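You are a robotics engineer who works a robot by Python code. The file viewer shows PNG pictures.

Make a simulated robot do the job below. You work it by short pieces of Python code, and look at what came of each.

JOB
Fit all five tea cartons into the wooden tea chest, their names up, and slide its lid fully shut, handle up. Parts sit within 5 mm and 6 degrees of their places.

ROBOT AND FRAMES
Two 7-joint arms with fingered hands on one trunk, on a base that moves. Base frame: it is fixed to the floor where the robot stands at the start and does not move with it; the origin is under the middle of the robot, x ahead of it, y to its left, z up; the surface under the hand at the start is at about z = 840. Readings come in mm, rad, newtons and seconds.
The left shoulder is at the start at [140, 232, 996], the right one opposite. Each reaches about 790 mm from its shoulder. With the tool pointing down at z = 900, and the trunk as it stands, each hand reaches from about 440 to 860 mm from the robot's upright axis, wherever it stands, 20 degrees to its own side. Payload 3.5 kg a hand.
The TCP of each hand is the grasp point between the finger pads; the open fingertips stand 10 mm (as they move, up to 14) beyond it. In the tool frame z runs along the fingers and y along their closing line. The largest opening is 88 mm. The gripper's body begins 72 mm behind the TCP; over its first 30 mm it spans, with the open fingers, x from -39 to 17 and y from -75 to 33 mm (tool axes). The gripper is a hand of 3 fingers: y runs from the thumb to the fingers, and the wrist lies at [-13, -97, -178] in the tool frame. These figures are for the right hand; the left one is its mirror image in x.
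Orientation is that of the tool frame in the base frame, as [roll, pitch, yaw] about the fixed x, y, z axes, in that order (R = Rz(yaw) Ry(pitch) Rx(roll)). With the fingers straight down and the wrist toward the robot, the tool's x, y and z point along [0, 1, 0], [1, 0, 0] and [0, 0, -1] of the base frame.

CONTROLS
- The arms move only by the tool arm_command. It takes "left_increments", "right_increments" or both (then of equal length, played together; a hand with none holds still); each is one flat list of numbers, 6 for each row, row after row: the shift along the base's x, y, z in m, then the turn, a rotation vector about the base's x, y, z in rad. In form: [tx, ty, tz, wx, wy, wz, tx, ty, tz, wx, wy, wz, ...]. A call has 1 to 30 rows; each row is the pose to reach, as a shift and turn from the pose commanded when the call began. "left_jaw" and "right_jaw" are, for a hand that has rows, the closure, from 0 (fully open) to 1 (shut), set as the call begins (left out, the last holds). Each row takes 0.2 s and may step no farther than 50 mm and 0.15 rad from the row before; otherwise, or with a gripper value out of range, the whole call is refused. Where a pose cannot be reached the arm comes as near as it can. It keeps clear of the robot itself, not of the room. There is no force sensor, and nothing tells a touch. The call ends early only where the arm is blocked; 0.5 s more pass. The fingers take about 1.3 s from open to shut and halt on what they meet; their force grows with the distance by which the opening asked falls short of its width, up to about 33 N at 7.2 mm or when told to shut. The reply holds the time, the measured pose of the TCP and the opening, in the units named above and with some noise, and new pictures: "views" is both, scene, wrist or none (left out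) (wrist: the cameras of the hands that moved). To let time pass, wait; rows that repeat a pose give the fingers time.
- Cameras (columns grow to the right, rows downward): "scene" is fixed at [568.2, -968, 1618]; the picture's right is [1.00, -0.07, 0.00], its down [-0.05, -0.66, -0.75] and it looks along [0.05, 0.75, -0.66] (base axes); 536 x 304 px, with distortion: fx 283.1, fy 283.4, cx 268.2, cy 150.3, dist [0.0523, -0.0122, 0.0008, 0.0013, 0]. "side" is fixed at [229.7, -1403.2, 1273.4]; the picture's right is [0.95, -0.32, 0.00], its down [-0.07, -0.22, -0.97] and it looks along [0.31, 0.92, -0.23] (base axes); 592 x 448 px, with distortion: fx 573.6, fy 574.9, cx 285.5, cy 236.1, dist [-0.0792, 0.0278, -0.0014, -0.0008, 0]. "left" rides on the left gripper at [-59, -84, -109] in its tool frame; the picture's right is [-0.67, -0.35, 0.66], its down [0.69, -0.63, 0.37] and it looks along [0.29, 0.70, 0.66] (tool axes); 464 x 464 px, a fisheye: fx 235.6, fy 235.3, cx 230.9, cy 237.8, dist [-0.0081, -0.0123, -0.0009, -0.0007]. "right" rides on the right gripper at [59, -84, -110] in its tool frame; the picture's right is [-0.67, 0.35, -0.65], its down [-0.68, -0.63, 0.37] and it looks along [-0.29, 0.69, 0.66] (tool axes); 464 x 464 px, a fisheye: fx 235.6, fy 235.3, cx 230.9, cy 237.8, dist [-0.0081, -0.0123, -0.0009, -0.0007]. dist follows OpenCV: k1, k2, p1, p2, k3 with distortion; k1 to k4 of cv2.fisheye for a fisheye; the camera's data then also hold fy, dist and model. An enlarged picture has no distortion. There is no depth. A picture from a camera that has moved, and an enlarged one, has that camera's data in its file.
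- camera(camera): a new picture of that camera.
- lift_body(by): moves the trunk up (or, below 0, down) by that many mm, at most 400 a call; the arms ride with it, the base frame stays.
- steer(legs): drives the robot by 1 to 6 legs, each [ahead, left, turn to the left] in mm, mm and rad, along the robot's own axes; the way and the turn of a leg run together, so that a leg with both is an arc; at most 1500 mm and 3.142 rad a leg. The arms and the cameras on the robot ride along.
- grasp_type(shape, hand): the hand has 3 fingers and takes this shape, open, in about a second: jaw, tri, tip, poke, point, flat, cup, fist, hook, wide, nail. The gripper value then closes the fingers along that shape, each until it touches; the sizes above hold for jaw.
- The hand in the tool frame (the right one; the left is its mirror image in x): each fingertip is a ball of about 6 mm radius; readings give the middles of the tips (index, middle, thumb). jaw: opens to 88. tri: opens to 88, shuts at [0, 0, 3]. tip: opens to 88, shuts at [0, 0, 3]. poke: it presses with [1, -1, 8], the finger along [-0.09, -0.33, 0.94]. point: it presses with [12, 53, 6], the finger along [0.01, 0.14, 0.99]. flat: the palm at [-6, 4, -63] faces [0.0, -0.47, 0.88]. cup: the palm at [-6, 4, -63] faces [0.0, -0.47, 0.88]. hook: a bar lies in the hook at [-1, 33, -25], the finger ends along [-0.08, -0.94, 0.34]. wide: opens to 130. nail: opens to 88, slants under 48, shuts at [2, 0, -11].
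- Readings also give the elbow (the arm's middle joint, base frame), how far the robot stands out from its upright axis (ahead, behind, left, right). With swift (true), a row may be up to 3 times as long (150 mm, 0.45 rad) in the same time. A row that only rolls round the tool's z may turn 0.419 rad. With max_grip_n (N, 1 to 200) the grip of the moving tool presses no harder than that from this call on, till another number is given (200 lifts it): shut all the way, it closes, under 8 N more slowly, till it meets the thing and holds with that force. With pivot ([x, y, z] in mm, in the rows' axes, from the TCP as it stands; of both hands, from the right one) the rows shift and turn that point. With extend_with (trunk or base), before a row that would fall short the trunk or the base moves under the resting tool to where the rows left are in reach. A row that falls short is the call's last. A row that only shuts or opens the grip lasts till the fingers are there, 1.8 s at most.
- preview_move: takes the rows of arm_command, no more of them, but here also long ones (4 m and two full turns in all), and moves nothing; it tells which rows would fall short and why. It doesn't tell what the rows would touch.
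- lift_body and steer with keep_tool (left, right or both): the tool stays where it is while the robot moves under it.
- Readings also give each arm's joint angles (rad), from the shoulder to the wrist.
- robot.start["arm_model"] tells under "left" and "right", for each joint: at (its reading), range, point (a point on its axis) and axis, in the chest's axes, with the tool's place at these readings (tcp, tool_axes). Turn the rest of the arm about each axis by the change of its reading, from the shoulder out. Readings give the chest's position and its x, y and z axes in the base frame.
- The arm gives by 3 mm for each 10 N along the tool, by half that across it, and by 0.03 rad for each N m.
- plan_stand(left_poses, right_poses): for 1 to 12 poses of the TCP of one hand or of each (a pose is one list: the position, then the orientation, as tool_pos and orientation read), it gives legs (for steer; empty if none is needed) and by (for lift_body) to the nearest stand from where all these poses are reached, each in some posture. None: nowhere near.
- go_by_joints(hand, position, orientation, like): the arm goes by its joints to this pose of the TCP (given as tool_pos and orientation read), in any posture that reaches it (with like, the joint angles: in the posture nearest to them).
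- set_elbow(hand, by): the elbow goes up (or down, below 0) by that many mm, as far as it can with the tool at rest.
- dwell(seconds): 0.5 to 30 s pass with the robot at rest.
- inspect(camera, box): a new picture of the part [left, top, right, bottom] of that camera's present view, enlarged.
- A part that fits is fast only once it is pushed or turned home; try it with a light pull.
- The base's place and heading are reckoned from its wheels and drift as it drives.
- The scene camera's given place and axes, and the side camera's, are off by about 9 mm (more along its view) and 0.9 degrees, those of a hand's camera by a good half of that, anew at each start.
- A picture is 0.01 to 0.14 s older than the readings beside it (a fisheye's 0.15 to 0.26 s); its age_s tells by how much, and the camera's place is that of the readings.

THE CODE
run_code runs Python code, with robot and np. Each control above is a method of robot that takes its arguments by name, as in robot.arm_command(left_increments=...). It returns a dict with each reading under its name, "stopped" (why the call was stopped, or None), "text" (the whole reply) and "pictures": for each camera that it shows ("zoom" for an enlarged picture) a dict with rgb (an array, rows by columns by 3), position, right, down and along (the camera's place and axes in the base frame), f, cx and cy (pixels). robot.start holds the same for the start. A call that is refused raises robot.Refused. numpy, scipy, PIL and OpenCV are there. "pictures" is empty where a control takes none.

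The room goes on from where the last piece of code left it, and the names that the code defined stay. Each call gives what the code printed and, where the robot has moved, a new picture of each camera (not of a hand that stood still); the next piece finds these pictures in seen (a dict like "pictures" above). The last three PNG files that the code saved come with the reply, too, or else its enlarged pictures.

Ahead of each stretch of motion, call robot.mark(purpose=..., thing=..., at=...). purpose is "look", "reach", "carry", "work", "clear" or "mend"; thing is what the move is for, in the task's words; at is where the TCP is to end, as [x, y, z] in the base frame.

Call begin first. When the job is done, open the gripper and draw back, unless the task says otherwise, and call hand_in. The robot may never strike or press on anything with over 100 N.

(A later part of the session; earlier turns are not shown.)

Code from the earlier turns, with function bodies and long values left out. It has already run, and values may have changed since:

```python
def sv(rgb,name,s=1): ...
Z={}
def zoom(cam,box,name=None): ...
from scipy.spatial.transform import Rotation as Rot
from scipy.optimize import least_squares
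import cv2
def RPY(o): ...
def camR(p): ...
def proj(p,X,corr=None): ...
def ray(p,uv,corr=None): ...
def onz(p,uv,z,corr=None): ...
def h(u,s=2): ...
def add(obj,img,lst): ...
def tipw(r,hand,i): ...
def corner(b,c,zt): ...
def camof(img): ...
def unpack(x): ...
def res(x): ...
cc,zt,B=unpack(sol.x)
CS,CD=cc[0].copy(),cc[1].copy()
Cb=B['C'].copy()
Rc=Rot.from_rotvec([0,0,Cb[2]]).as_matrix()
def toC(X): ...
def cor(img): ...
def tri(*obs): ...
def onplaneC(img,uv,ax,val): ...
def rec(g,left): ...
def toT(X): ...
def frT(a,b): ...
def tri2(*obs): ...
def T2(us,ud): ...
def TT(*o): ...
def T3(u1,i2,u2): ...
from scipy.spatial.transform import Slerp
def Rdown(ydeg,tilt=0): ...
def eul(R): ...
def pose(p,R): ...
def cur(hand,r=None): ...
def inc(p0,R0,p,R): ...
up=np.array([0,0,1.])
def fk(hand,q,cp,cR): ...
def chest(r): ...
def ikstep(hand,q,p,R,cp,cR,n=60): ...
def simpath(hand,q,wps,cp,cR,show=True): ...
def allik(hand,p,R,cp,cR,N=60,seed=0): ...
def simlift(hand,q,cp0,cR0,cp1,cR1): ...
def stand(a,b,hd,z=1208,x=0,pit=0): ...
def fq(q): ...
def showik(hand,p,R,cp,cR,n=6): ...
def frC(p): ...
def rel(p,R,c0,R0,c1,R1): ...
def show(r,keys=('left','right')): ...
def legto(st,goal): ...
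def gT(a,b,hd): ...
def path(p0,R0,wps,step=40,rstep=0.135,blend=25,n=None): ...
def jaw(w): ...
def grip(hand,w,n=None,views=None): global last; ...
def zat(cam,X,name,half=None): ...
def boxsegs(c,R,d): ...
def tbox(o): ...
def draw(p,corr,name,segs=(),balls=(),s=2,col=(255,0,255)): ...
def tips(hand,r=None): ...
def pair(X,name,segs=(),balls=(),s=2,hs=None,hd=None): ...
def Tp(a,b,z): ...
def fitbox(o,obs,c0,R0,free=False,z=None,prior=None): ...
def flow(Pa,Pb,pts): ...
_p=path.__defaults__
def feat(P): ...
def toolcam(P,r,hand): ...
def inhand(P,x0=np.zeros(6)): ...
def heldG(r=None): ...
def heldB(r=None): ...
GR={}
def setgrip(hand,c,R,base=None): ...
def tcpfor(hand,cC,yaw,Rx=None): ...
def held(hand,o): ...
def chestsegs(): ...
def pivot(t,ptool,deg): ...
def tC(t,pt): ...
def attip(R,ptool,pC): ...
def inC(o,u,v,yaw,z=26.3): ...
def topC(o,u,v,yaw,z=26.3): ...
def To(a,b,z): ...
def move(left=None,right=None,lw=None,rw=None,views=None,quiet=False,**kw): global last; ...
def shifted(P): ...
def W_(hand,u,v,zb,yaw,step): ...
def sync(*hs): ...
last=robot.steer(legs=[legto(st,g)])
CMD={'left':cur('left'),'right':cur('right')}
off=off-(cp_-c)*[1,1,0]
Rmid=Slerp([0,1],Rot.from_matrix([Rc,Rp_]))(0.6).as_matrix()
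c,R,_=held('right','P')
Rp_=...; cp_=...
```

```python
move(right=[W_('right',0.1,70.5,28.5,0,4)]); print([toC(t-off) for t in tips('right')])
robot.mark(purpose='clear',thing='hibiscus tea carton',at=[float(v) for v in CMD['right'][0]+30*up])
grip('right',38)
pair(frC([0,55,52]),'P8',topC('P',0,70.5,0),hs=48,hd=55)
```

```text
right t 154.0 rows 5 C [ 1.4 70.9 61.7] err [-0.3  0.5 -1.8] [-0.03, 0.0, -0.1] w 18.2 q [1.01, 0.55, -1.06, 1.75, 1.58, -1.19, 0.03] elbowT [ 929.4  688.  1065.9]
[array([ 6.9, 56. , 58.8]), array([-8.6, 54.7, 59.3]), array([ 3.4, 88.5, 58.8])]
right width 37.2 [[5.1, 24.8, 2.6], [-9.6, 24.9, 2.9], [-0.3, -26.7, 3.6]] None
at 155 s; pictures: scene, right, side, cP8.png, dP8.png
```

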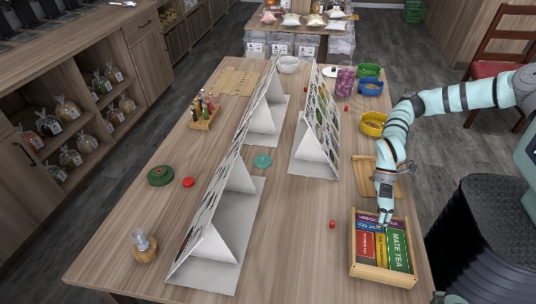

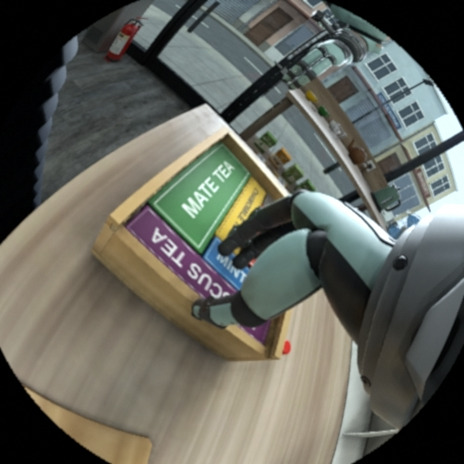

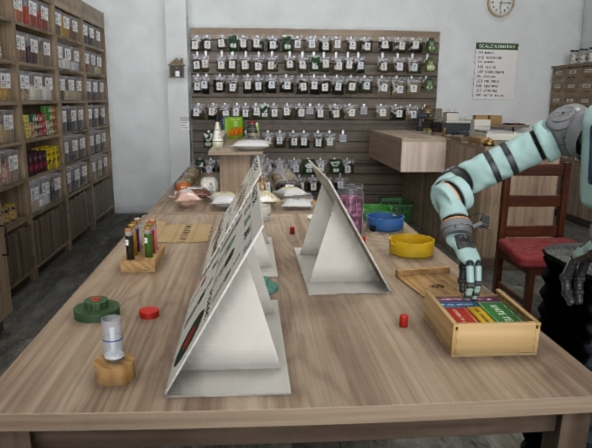

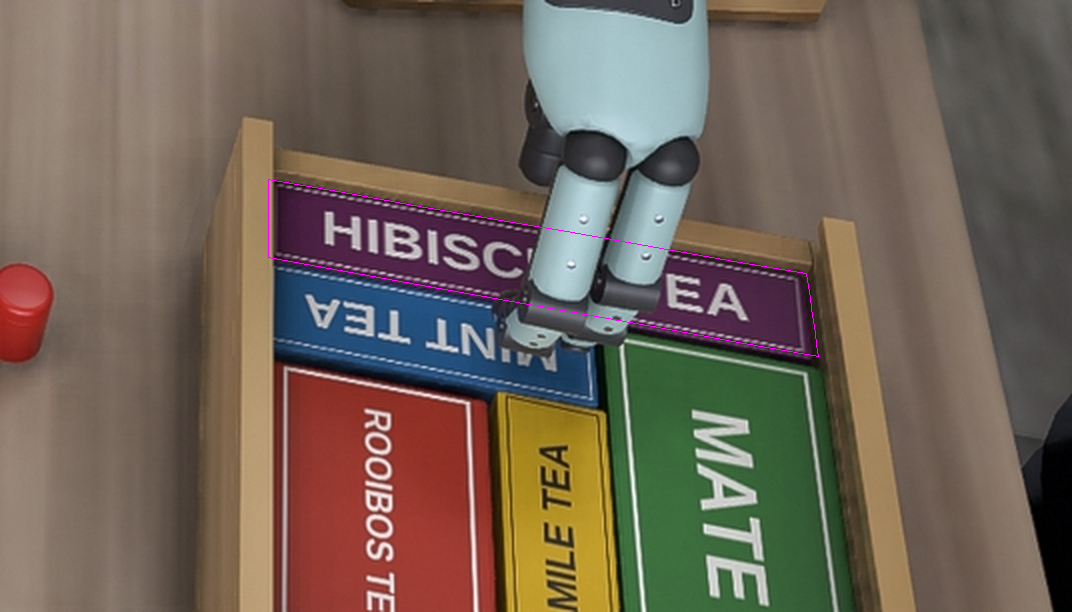

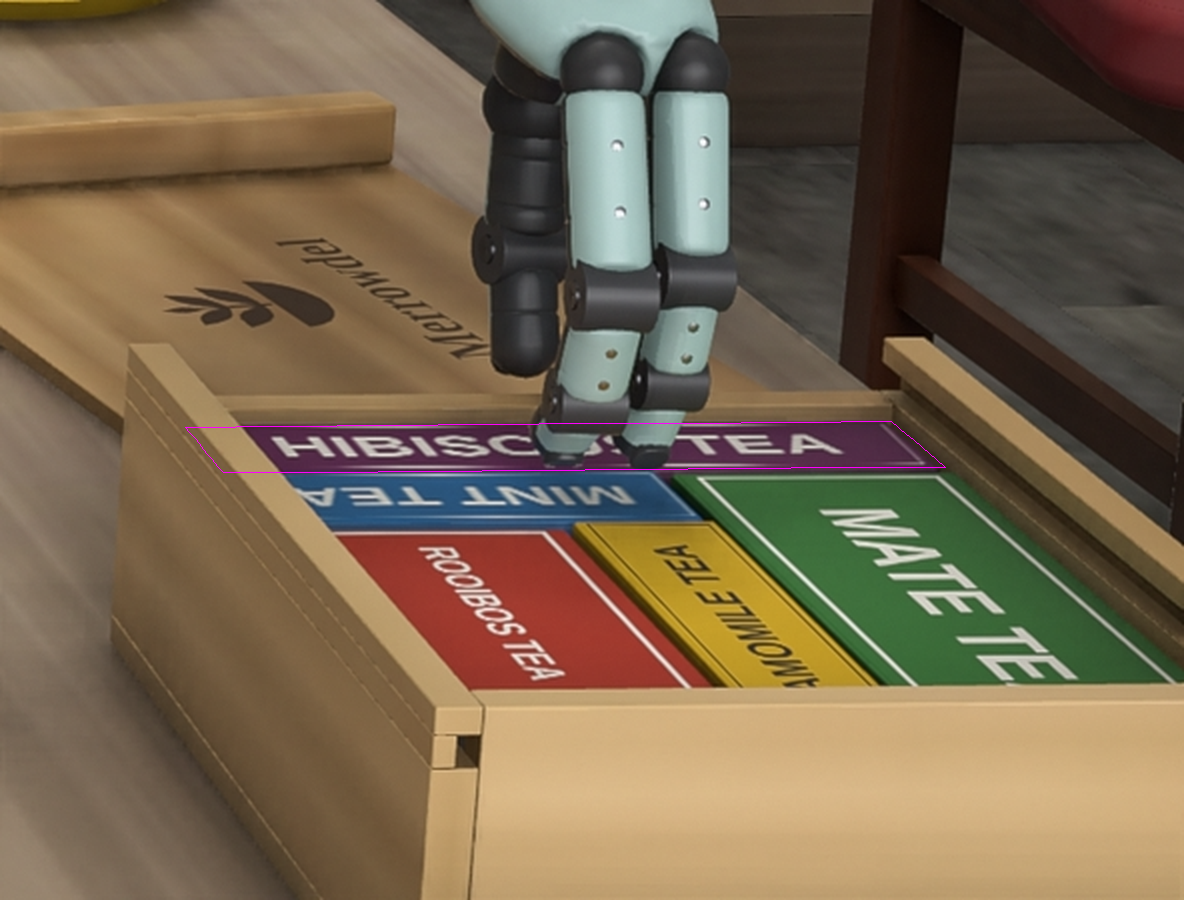

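```python
p=zoom('right',[75,195,155,275],'r7'); sv(p['rgb'],'r7.png',2)
p=zoom('side',[385,245,484,320],'dL0'); sv(p['rgb'],'dL0.png',2)
a=Z['c3']['rgb']; sv(np.vstack([cv2.resize(a[15:85,80:360],None,fx=4,fy=4,interpolation=cv2.INTER_CUBIC),cv2.resize(a[245:300,140:420],None,fx=4,fy=4,interpolation=cv2.INTER_CUBIC)]),'a.png')
```

```text
at 155 s; pictures: r7.png, dL0.png, a.png
```

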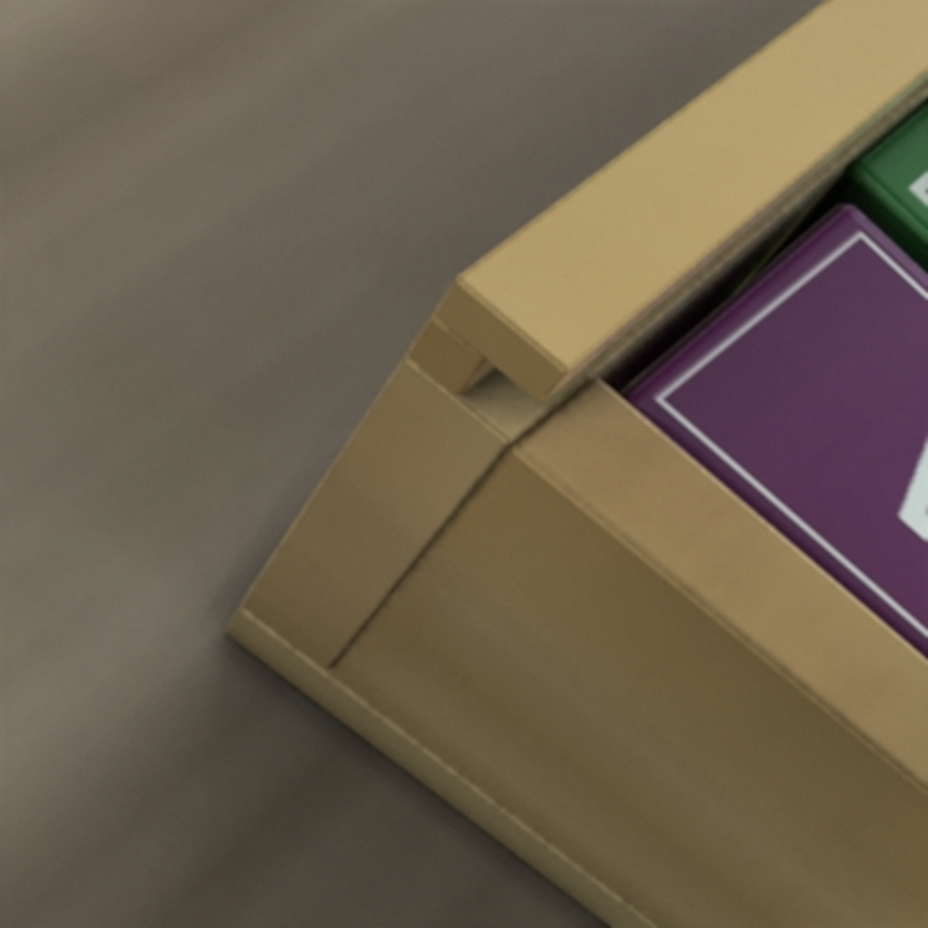

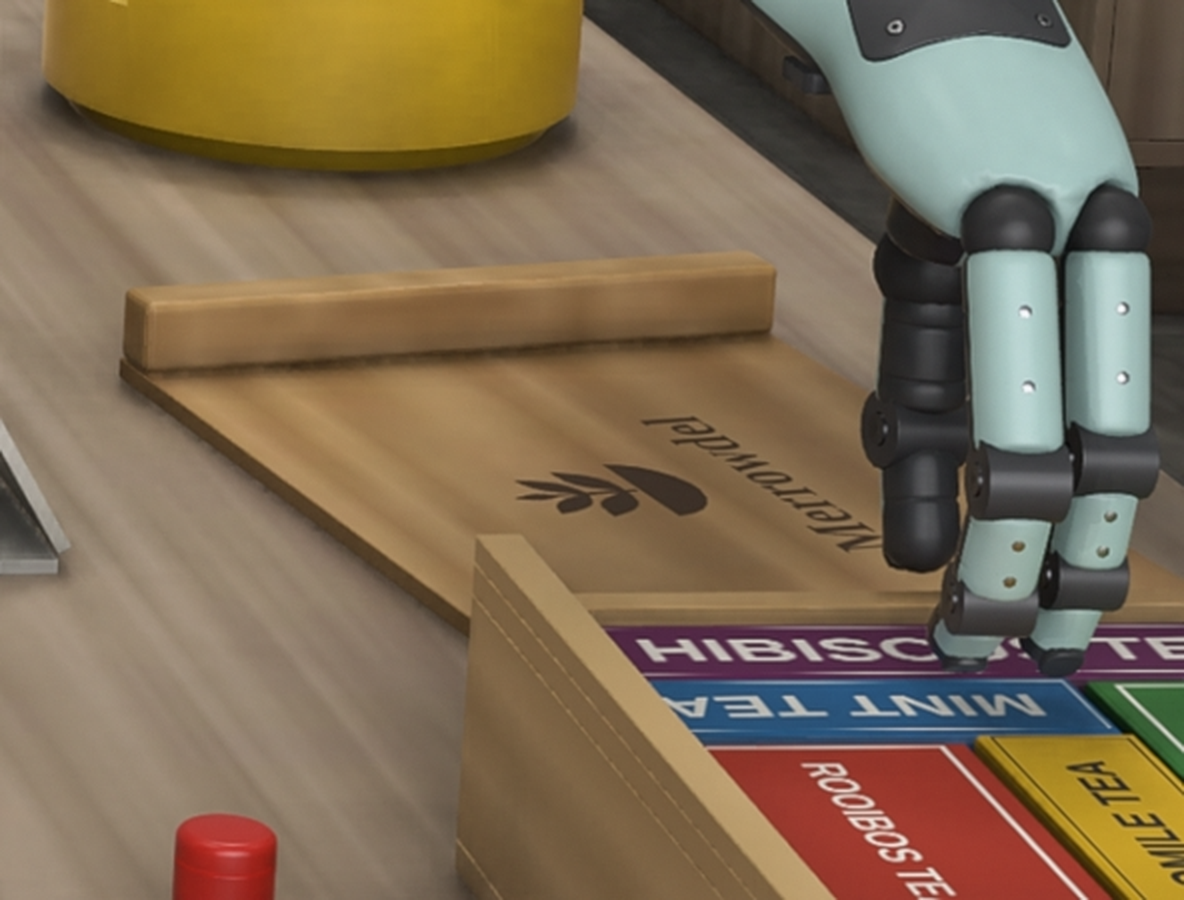

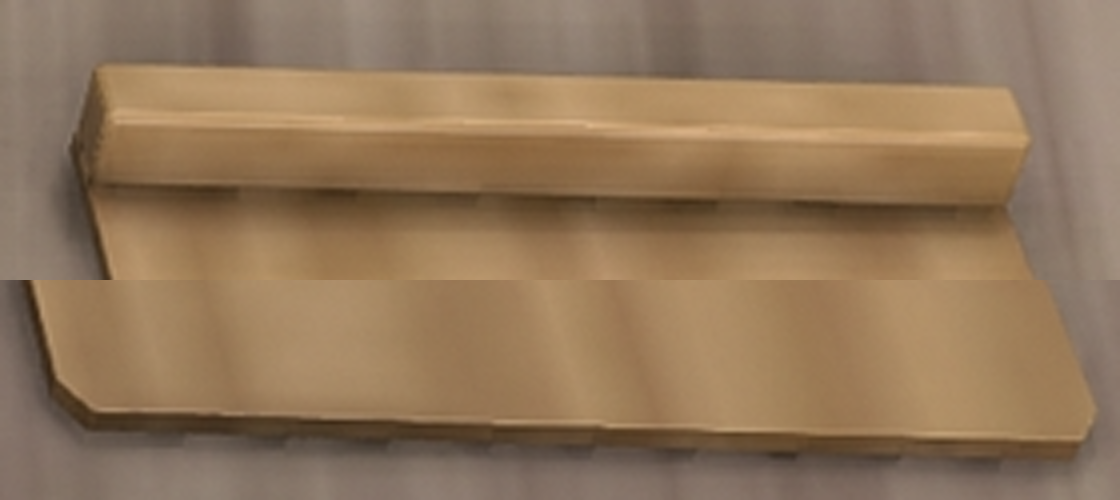

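```python
def LP(d):
    W,ch,L,t,hw,hy,hz=d
    P={}
    for s,n in((-1,'l'),(1,'r')):
        P['lead_t'+n]=(s*(W/2-ch),0,t); P['lead_b'+n]=(s*(W/2-ch),0,0); P['side_t'+n]=(s*W/2,ch,t); P['side_b'+n]=(s*W/2,ch,0)
        P['back_t'+n]=(s*W/2,L,t); P['back_b'+n]=(s*W/2,L,0)
        P['hbt'+n]=(s*hw,L,hz); P['hft'+n]=(s*hw,hy,hz); P['hfb'+n]=(s*hw,hy,t)
    return {k:np.array(v,float) for k,v in P.items()}
ob=[('c3',k,np.array(v)) for k,v in dict(hbtl=(103.4,30.9),hftl=(106.6,43.9),hbtr=(332.1,36.6),hftr=(337.4,49.6),hfbr=(331.1,66.1),hfbl=(102.6,60.4),side_tl=(153.4,268.4),lead_tl=(162.9,276.9),lead_tr=(410.4,284.6),side_tr=(413.9,277.1),lead_bl=(162.1,281.6),lead_br=(408.6,289.4)).items()]
ob+=[('dL0',k,h(v)) for k,v in dict(hbtl=(126,289),hftl=(149,297),hfbl=(147,371),hbtr=(750,250),hftr=(777,266),hfbr=(773,332),back_tl=(121,359),back_bl=(120,375)).items()]
def f(x):
    P=LP(x[3:10]); R=Rot.from_rotvec([0,0,x[2]]).as_matrix(); c=np.r_[x[:2],zt+x[10]]
    return np.r_[np.concatenate([proj(Z[i],c+R@P[k],cor(i))[0]-uv for i,k,uv in ob]),x[10]/0.4]
s=least_squares(f,[982,-386,-0.1,146.5,5,188,4.5,144/2,176,20,0],x_scale='jac'); print(s.x.round(2).tolist(),np.degrees(s.x[2]),np.abs(s.fun).max(),np.sqrt(np.mean(s.fun**2)))
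LD=s.x[3:10]; cL=np.r_[s.x[:2],zt+s.x[10]]; RL=Rot.from_rotvec([0,0,s.x[2]]).as_matrix(); LPt=LP(LD)
print('lid in C',toC(cL),np.degrees(s.x[2]-Cb[2]),'handle T',toT(cL+RL@np.array([0,(LD[2]+LD[5])/2,0])))
print('groove (dP7 front face):',[onplaneC('dP7',uv,1,-Cb[4]/2) for uv in [(493,769),(492,798),(468,799),(466,830),(490,831),(445,771)]])
```

```text
[981.97, -385.9, -0.11, 146.79, 4.65, 187.98, 4.59, 72.61, 176.3, 19.96, 0.44] -6.187021349362084 3.057432925497494 0.8216069470899728
lid in C [ 31.5 201.4   0.4] 10.271606948053899 handle T [843.1 617.6 843.7]
groove (dP7 front face): [array([-70.5, -91.6,  61.3]), array([-70.3, -91.6,  56.3]), array([-74.2, -91.6,  56.1]), array([-74.2, -91.6,  50.7]), array([-70.2, -91.6,  50.5]), array([-78.4, -91.6,  61. ])]
at 155 s; pictures: none, as the robot has not moved
```

```python
yL=np.degrees(np.arctan2(RL[1,0],RL[0,0]))
hc=cL+RL@np.array([0,(LD[2]+LD[5])/2,0])
RH=Rdown(yL-90-1.1,-6); gH=hc+np.array([0,0,16.0])+off+Rc@np.array([5.5,0,0])
sync('right'); p,Rt=CMD['right']; ref0=(p.copy(),p-off)
robot.mark(purpose='reach',thing='handle of the chest lid',at=[float(v) for v in gH])
move(right=[(p+Rc@np.array([0,10,24]),Rt,16),(gH+Rc@np.array([0,-25,55]),RH,42),(gH+22*up,RH,20)],rw=32)
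LE=[('lead_tl','lead_tr'),('lead_bl','lead_br'),('lead_tl','side_tl'),('lead_tr','side_tr'),('side_tl','back_tl'),('side_tr','back_tr'),('hbtl','hbtr'),('hftl','hftr'),('hfbl','hfbr'),('hbtl','hftl'),('hbtr','hftr')]
def lidsegs(c,R): return [(c+R@LPt[a],c+R@LPt[b]) for a,b in LE]
pair(hc+20*up,'L1',lidsegs(cL,RL),[t-off for t in tips('right')])
draw(zat('scene',frC([0,0,46]),'cAll',55),CS,'cAll')
```

```text
right t 158.6 rows 12 C [  4.4 381.8  37.8] err [ 0.2  1.2 -0.6] [0.05, -0.12, -0.1] w 31.9 q [0.54, 1.19, -0.69, 1.7, 2.36, -1.39, -1.0] elbowT [1067.3  857.9 1105.8]
at 159 s; pictures: scene, right, side, cL1.png, dL1.png, cAll.png
```

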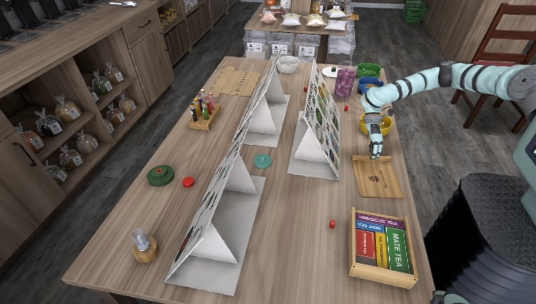

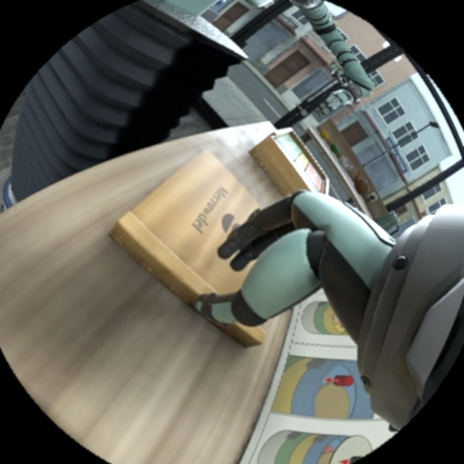

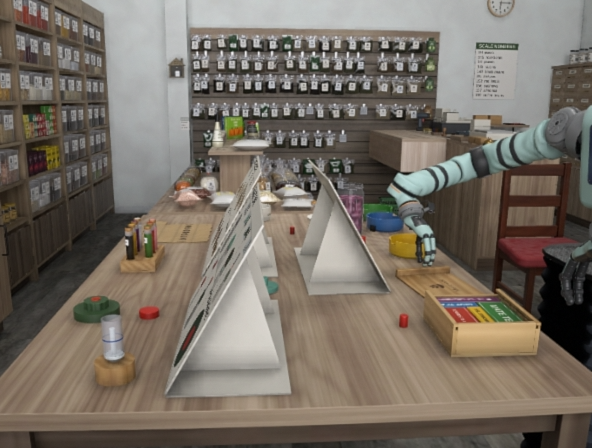

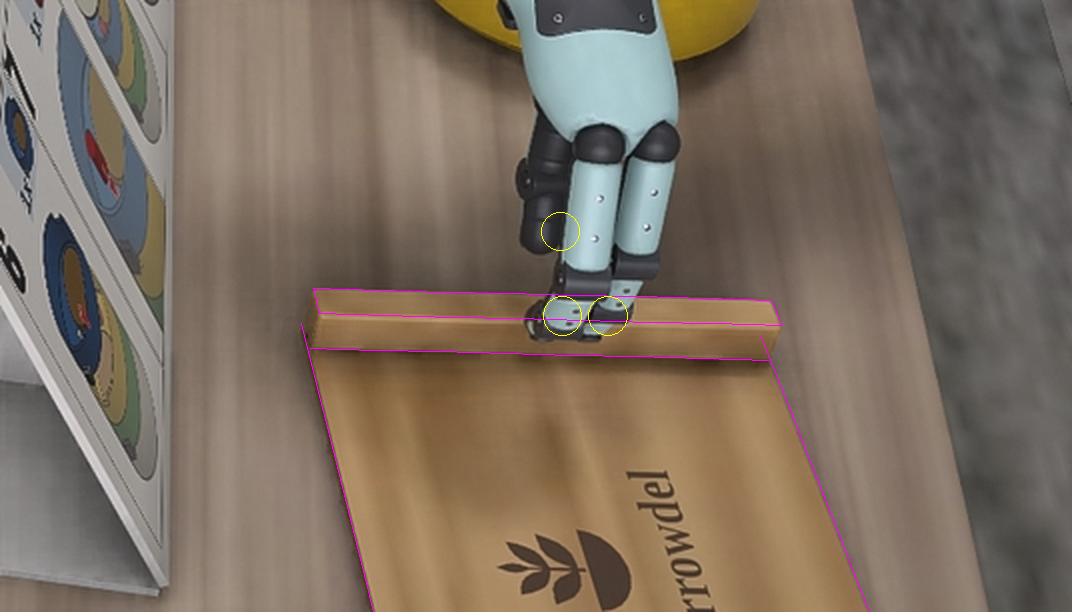

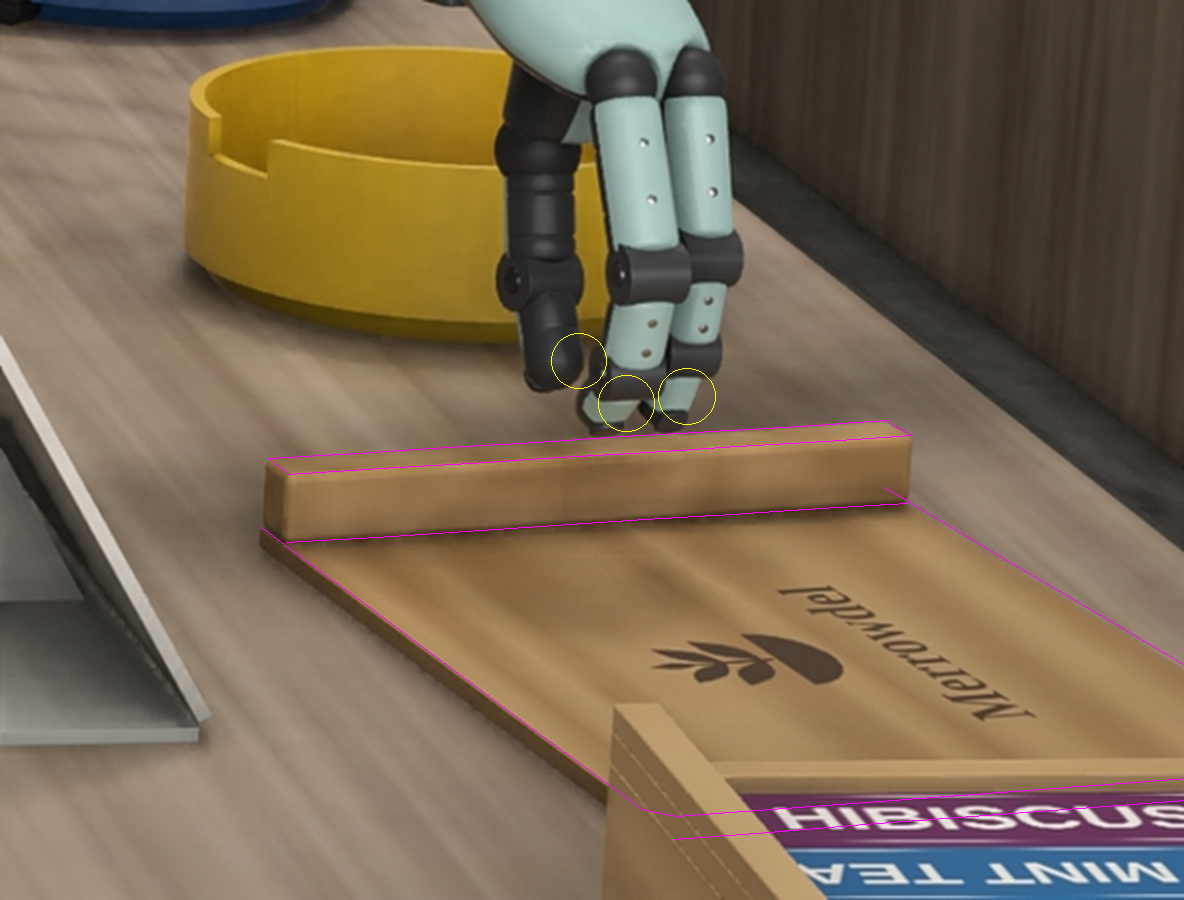

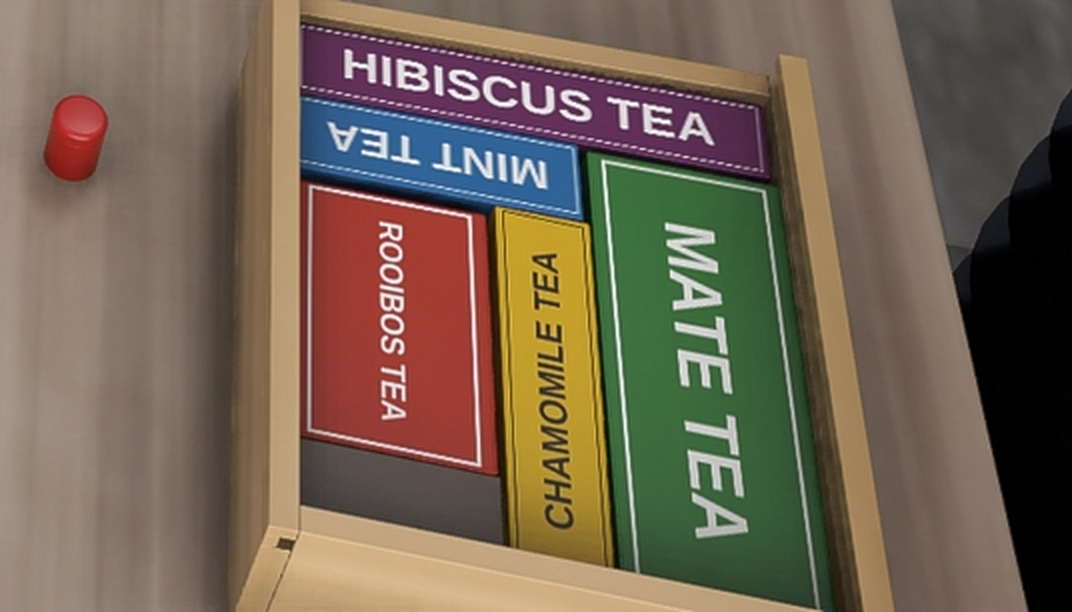

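```python
X,e=tri(('cL1',(541,233)),('dL1',(552,362))); To_=tipw(last,'right',2); print(X,e,toC(X),toC(To_-off))
v0=To_-ref0[0]; v1=X-ref0[1]; psi=np.arctan2(v1[1],v1[0])-np.arctan2(v0[1],v0[0]); print('psi',np.degrees(psi),np.linalg.norm(v0[:2]),np.linalg.norm(v1[:2]))
Rpsi=Rot.from_rotvec([0,0,psi]).as_matrix()
def o2c(Xo): return Rpsi@(np.array(Xo)-ref0[0])+ref0[1]
def c2o(Xc): return Rpsi.T@(np.array(Xc)-ref0[1])+ref0[0]
def ctips(hand): return [o2c(t) for t in tips(hand)]
sync('right'); gH=c2o(hc+np.array([0,0,16.2])+RL@np.array([0.7,0,0]))
move(right=[(gH,RH,10)])
grip('right',0,n=200); print([toC(t) for t in ctips('right')])
robot.mark(purpose='carry',thing='chest lid to the grooves',at=[float(v) for v in c2o(frC([0,272,66]))])
move(right=[(gH+2*up,RH,1),(gH+30*up,RH,8)]); print(last['right_fingertips'])
pair(cL+RL@np.array([0,95,25]),'L2',lidsegs(cL+30*up,RL),ctips('right'),hs=52,hd=62)
```

```text
[1003.4 -184.3  877.1] 0.22585993754631342 [ -5.  400.8  33.8] [  1.4 403.4  33.3]
psi 1.122651462684875 332.1649480488131 329.6483650776384
right t 159.8 rows 4 C [  7.1 379.7  17.3] err [ 1.  -1.3  0.7] [0.05, -0.12, -0.1] w 31.9 q [0.52, 1.15, -0.7, 1.68, 2.32, -1.37, -1.03] elbowT [1069.   857.2 1095.1]
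right width 2.9 [[5.5, 3.4, 3.1], [-7.7, 3.6, 3.1], [0.1, -16.5, 2.3]] None
[array([  7. , 377.1,  14.7]), array([ -6. , 374.5,  14.7]), array([ -1.8, 395.7,  13.4])]
right t 163.7 rows 7 C [  5.9 378.8  47.1] err [-0.4 -1.8  0.5] [0.21, -0.2, -0.1] w 2.5 q [0.55, 1.2, -0.68, 1.74, 2.36, -1.39, -0.97] elbowT [1068.1  861.8 1113.1]
[[5.5, 3.4, 3.1], [-8.3, 4.4, 4.0], [0.1, -16.5, 2.3]]
at 164 s; pictures: scene, right, side, cL2.png, dL2.png
```

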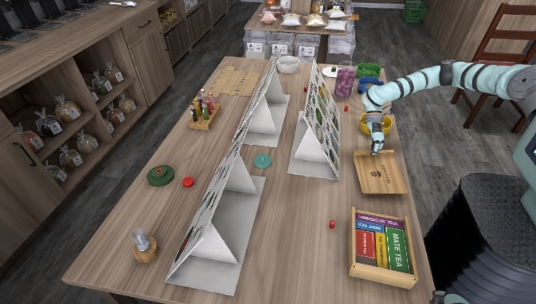

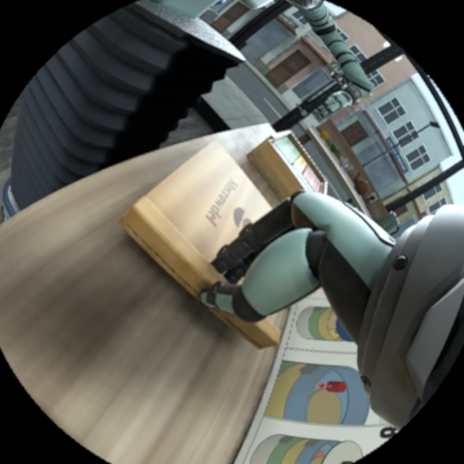

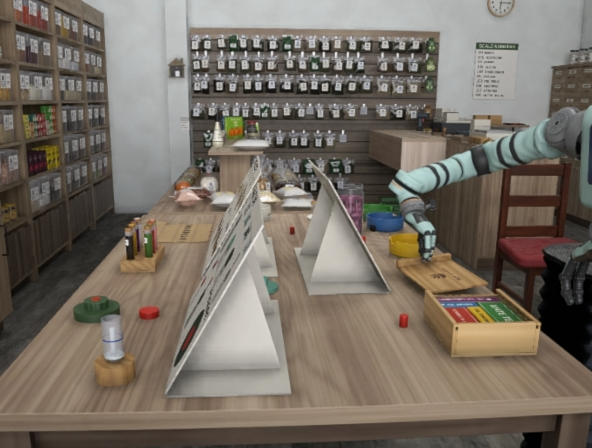

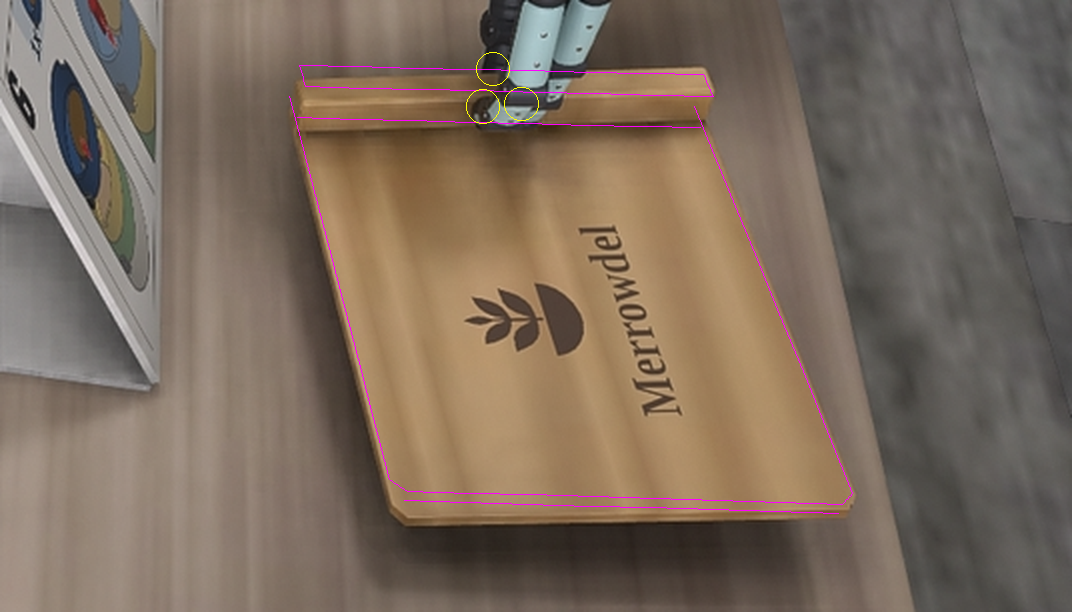

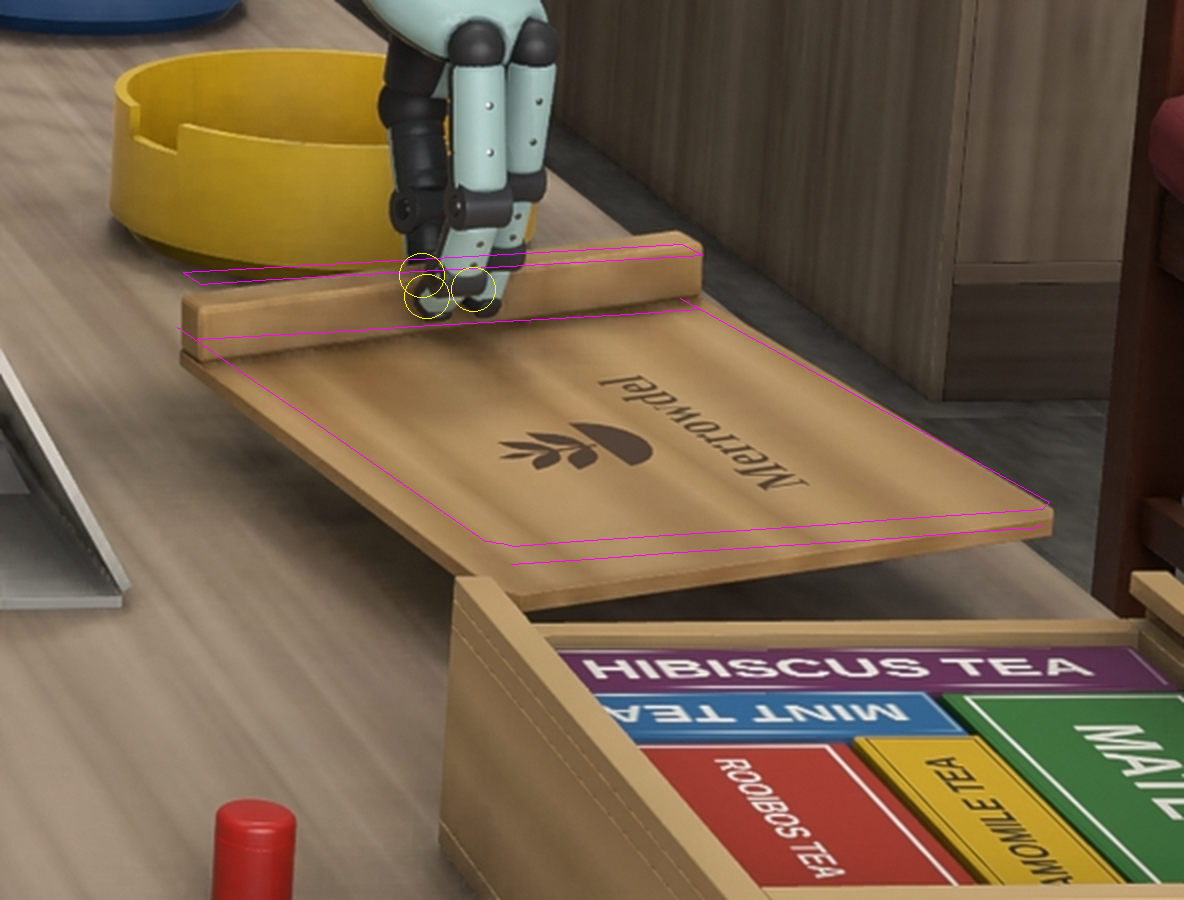

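```python
def fitlid(obs,c0,R0):
    def mk(x): return c0+x[:3],Rot.from_rotvec(x[3:]).as_matrix()@R0
    def f(x):
        c,R=mk(x); return np.concatenate([proj(Z[i],c+R@LPt[k],cor(i))[0]-h(uv) for i,d in obs.items() for k,uv in d.items()])
    s=least_squares(f,np.zeros(6),x_scale='jac'); c,R=mk(s.x)
    print('lid rms %.2f max %.2f'%(np.sqrt(np.mean(s.fun**2)),np.abs(s.fun).max()),'rot(pitch,roll,yaw)',Rot.from_matrix(Rc.T@R).as_euler('xyz',degrees=True).round(2).tolist())
    print('  ',{k:toC(c+R@LPt[k]).round(1).tolist() for k in ('lead_bl','lead_br','back_bl','back_br')})
    return c,R
cl,Rl=fitlid({'cL2':dict(hbtl=(296,81),hftl=(301,104),hbtr=(705,67),hftr=(715,93),hfbr=(705,120),side_tl=(390,503),lead_tl=(407,518),lead_tr=(848,510),side_tr=(856,497),lead_bl=(405,527),lead_br=(845,518)),
 'dL2':dict(hbtl=(183,297),hftl=(204,308),hfbl=(203,362),hbtr=(680,231),hftr=(703,244),hfbr=(702,297),back_tl=(180,350),lead_tl=(526,596),lead_tr=(1043,518),side_tr=(1054,509),lead_br=(1042,537))},cL+30*up,RL)
def setlid(c,R):
    p,Rt=CMD['right']; GR['lid']=(Rt.T@(c2o(c)-p),Rt.T@Rpsi.T@R)
def lidR(pitch,roll,yaw): return Rc@Rot.from_euler('xyz',[pitch,roll,yaw],degrees=True).as_matrix()
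def lidpose(key,pC,pitch,roll,yaw):
    R=lidR(pitch,roll,yaw); k=LPt[key] if isinstance(key,str) else np.array(key,float); return frC(pC)-R@k,R
def lidtcp(c,R):
    Rt=Rpsi.T@R@GR['lid'][1].T; return c2o(c)-Rt@GR['lid'][0],Rt
def heldlid():
    p,Rt=CMD['right']; return o2c(p+Rt@GR['lid'][0]),Rpsi@Rt@GR['lid'][1]
setlid(cl,Rl); print(GR['lid'][0]); HL0=robot.camera(camera='right')['pictures']['right']
print([((t-cl)@Rl).round(1).tolist() for t in ctips('right')])
```

```text
lid rms 0.98 max 3.01 rot(pitch,roll,yaw) [1.89, -3.91, 10.66]
   {'lead_bl': [-33.4, 189.3, 18.4], 'lead_br': [101.5, 214.6, 27.8], 'back_bl': [-73.1, 373.0, 24.3], 'back_br': [70.8, 400.1, 34.3]}
[  1.8 178.6  42.4]
[[6.0, 177.0, 15.1], [-7.8, 176.1, 15.2], [0.7, 196.9, 13.6]]
at 164 s; pictures: none, as the robot has not moved
```

```python
w1=lidpose('lead_bl',[-45,150,68],0,-1,8); w2=lidpose('lead_bl',[-61,83.5,67],0,0,5)
path.__defaults__=(40,0.06,25,None)
move(right=[lidtcp(*w1)+(14,),lidtcp(*w2)+(14,)])
path.__defaults__=_p
pair(frC([0,170,65]),'L3',[],hs=58,hd=66)
```

```text
right t 166.3 rows 11 C [ -2.5 268.8  85.4] err [ 0.2 -3.2  0.9] [-0.22, -0.12, -0.09] w 2.4 q [0.67, 1.09, -0.74, 1.94, 2.06, -1.16, -0.62] elbowT [1031.9  837.4 1098.7]
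at 166 s; pictures: scene, right, side, cL3.png, dL3.png
```

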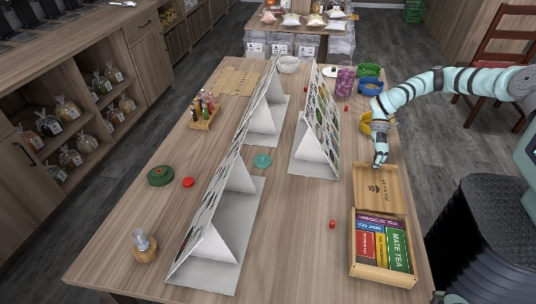

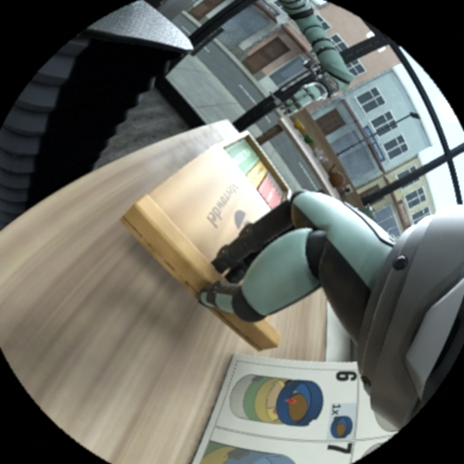

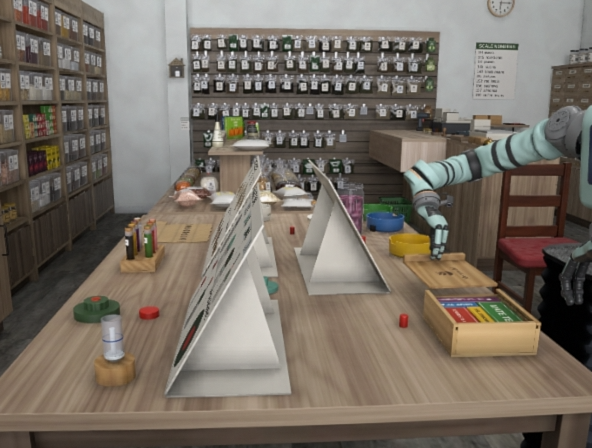

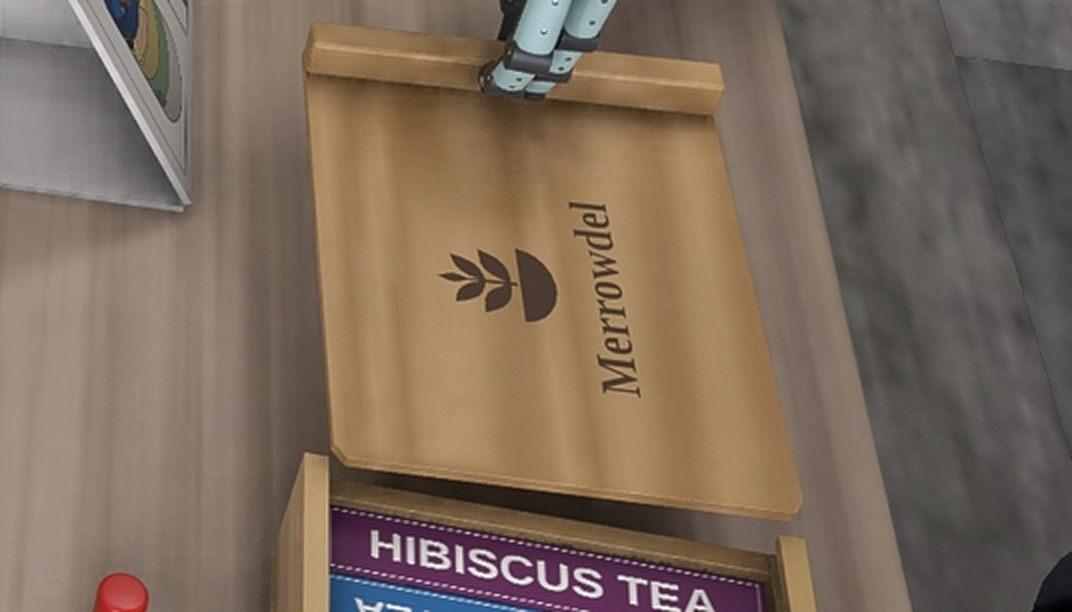

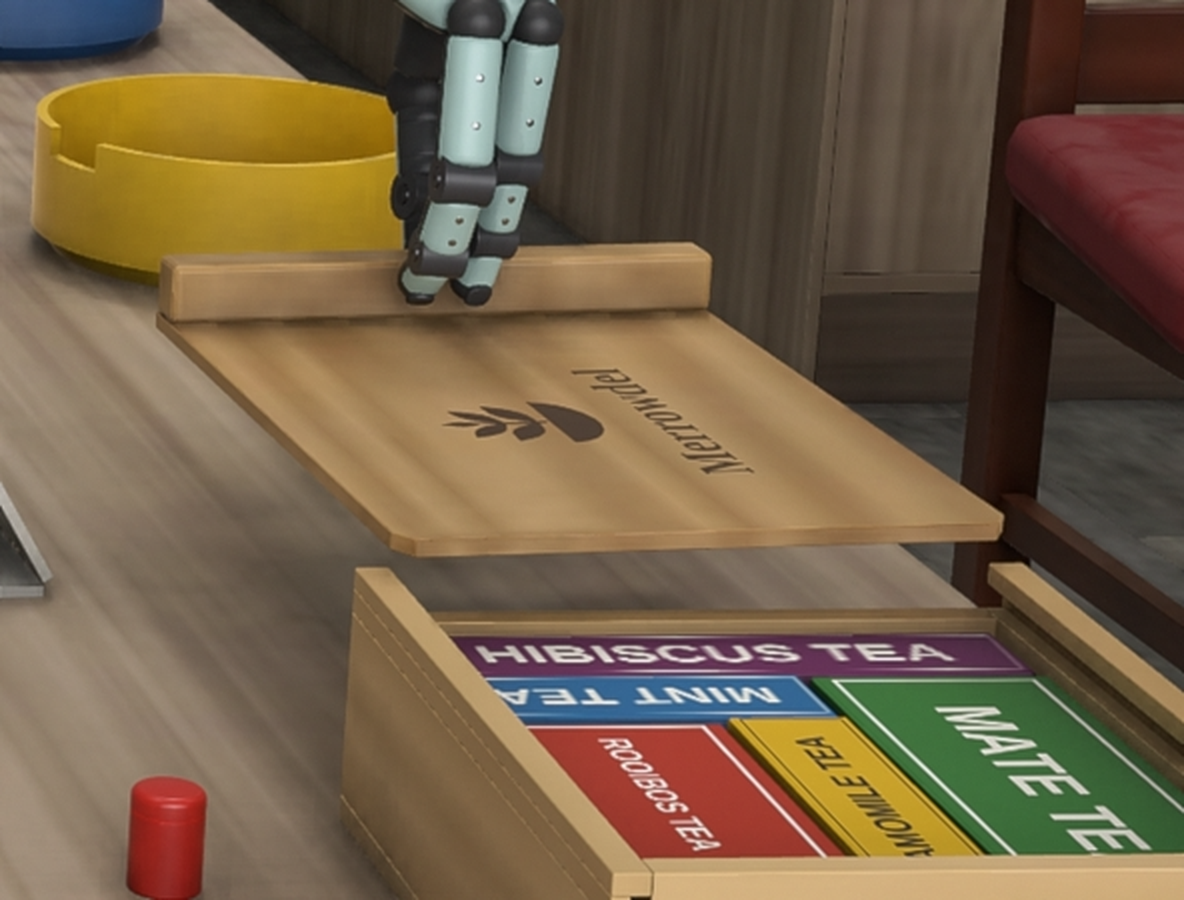

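```python
cl,Rl=fitlid({'cL3':dict(hbtl=(312,22),hftl=(314,46),hbtr=(719,64),hftr=(725,89),hfbr=(714,116),side_tl=(334,446),lead_tl=(346,461),lead_tr=(795,514),side_tr=(803,502),lead_bl=(343,467),lead_br=(791,521)),
 'dL3':dict(hbtl=(162,257),hftl=(177,266),hfbl=(175,323),hbtr=(693,241),hftr=(712,253),hfbr=(709,309),back_tl=(157,313),side_tl=(391,533),lead_tl=(415,541),lead_bl=(415,557),lead_tr=(997,524),side_tr=(1004,514),lead_br=(996,541))},*heldlid())
setlid(cl,Rl)
w1=lidpose('lead_bl',[-60.5,83.2,64],0,0,5.2); w2=lidpose('lead_bl',[-60.5,83.2,52.5],0,0,5.2); w3=lidpose('lead_bl',[-60.5,83.2,46.5],1.6,-0.2,5.2)
for w in (w2,w3): print({k:toC(w[0]+w[1]@LPt[k]).round(1).tolist() for k in ('side_bl','lead_br','back_bl','back_br')})
move(right=[lidtcp(*w1)+(3,),lidtcp(*w2)+(4,),lidtcp(*w3)+(1,)])
pair(frC([0,160,55]),'L4',[],hs=58,hd=66)
draw(zat('side',frC([0,88,53]),'dL4b',45),CD,'dL4b')
```

```text
lid rms 0.70 max 1.48 rot(pitch,roll,yaw) [0.24, -0.29, 3.41]
   {'lead_bl': [-66.4, 84.8, 65.5], 'lead_br': [70.9, 93.0, 66.2], 'back_bl': [-82.2, 272.2, 66.3], 'back_br': [64.3, 280.9, 67.0]}
{'side_bl': [-65.5, 87.4, 52.5], 'lead_br': [76.4, 95.7, 52.5], 'back_bl': [-82.2, 270.0, 52.5], 'back_br': [64.0, 283.3, 52.5]}
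{'side_bl': [-65.5, 87.4, 46.6], 'lead_br': [76.4, 95.7, 47.0], 'back_bl': [-82.2, 269.9, 51.7], 'back_br': [64.0, 283.2, 52.2]}
right t 167.9 rows 6 C [ -3.7 268.7  70.7] err [-1.  -2.5  1. ] [-0.23, 0.34, -0.13] w 2.4 q [0.67, 1.06, -0.76, 1.91, 2.04, -1.18, -0.65] elbowT [1030.8  832.7 1091.8]
at 168 s; pictures: scene, right, side, cL4.png, dL4.png, dL4b.png
```

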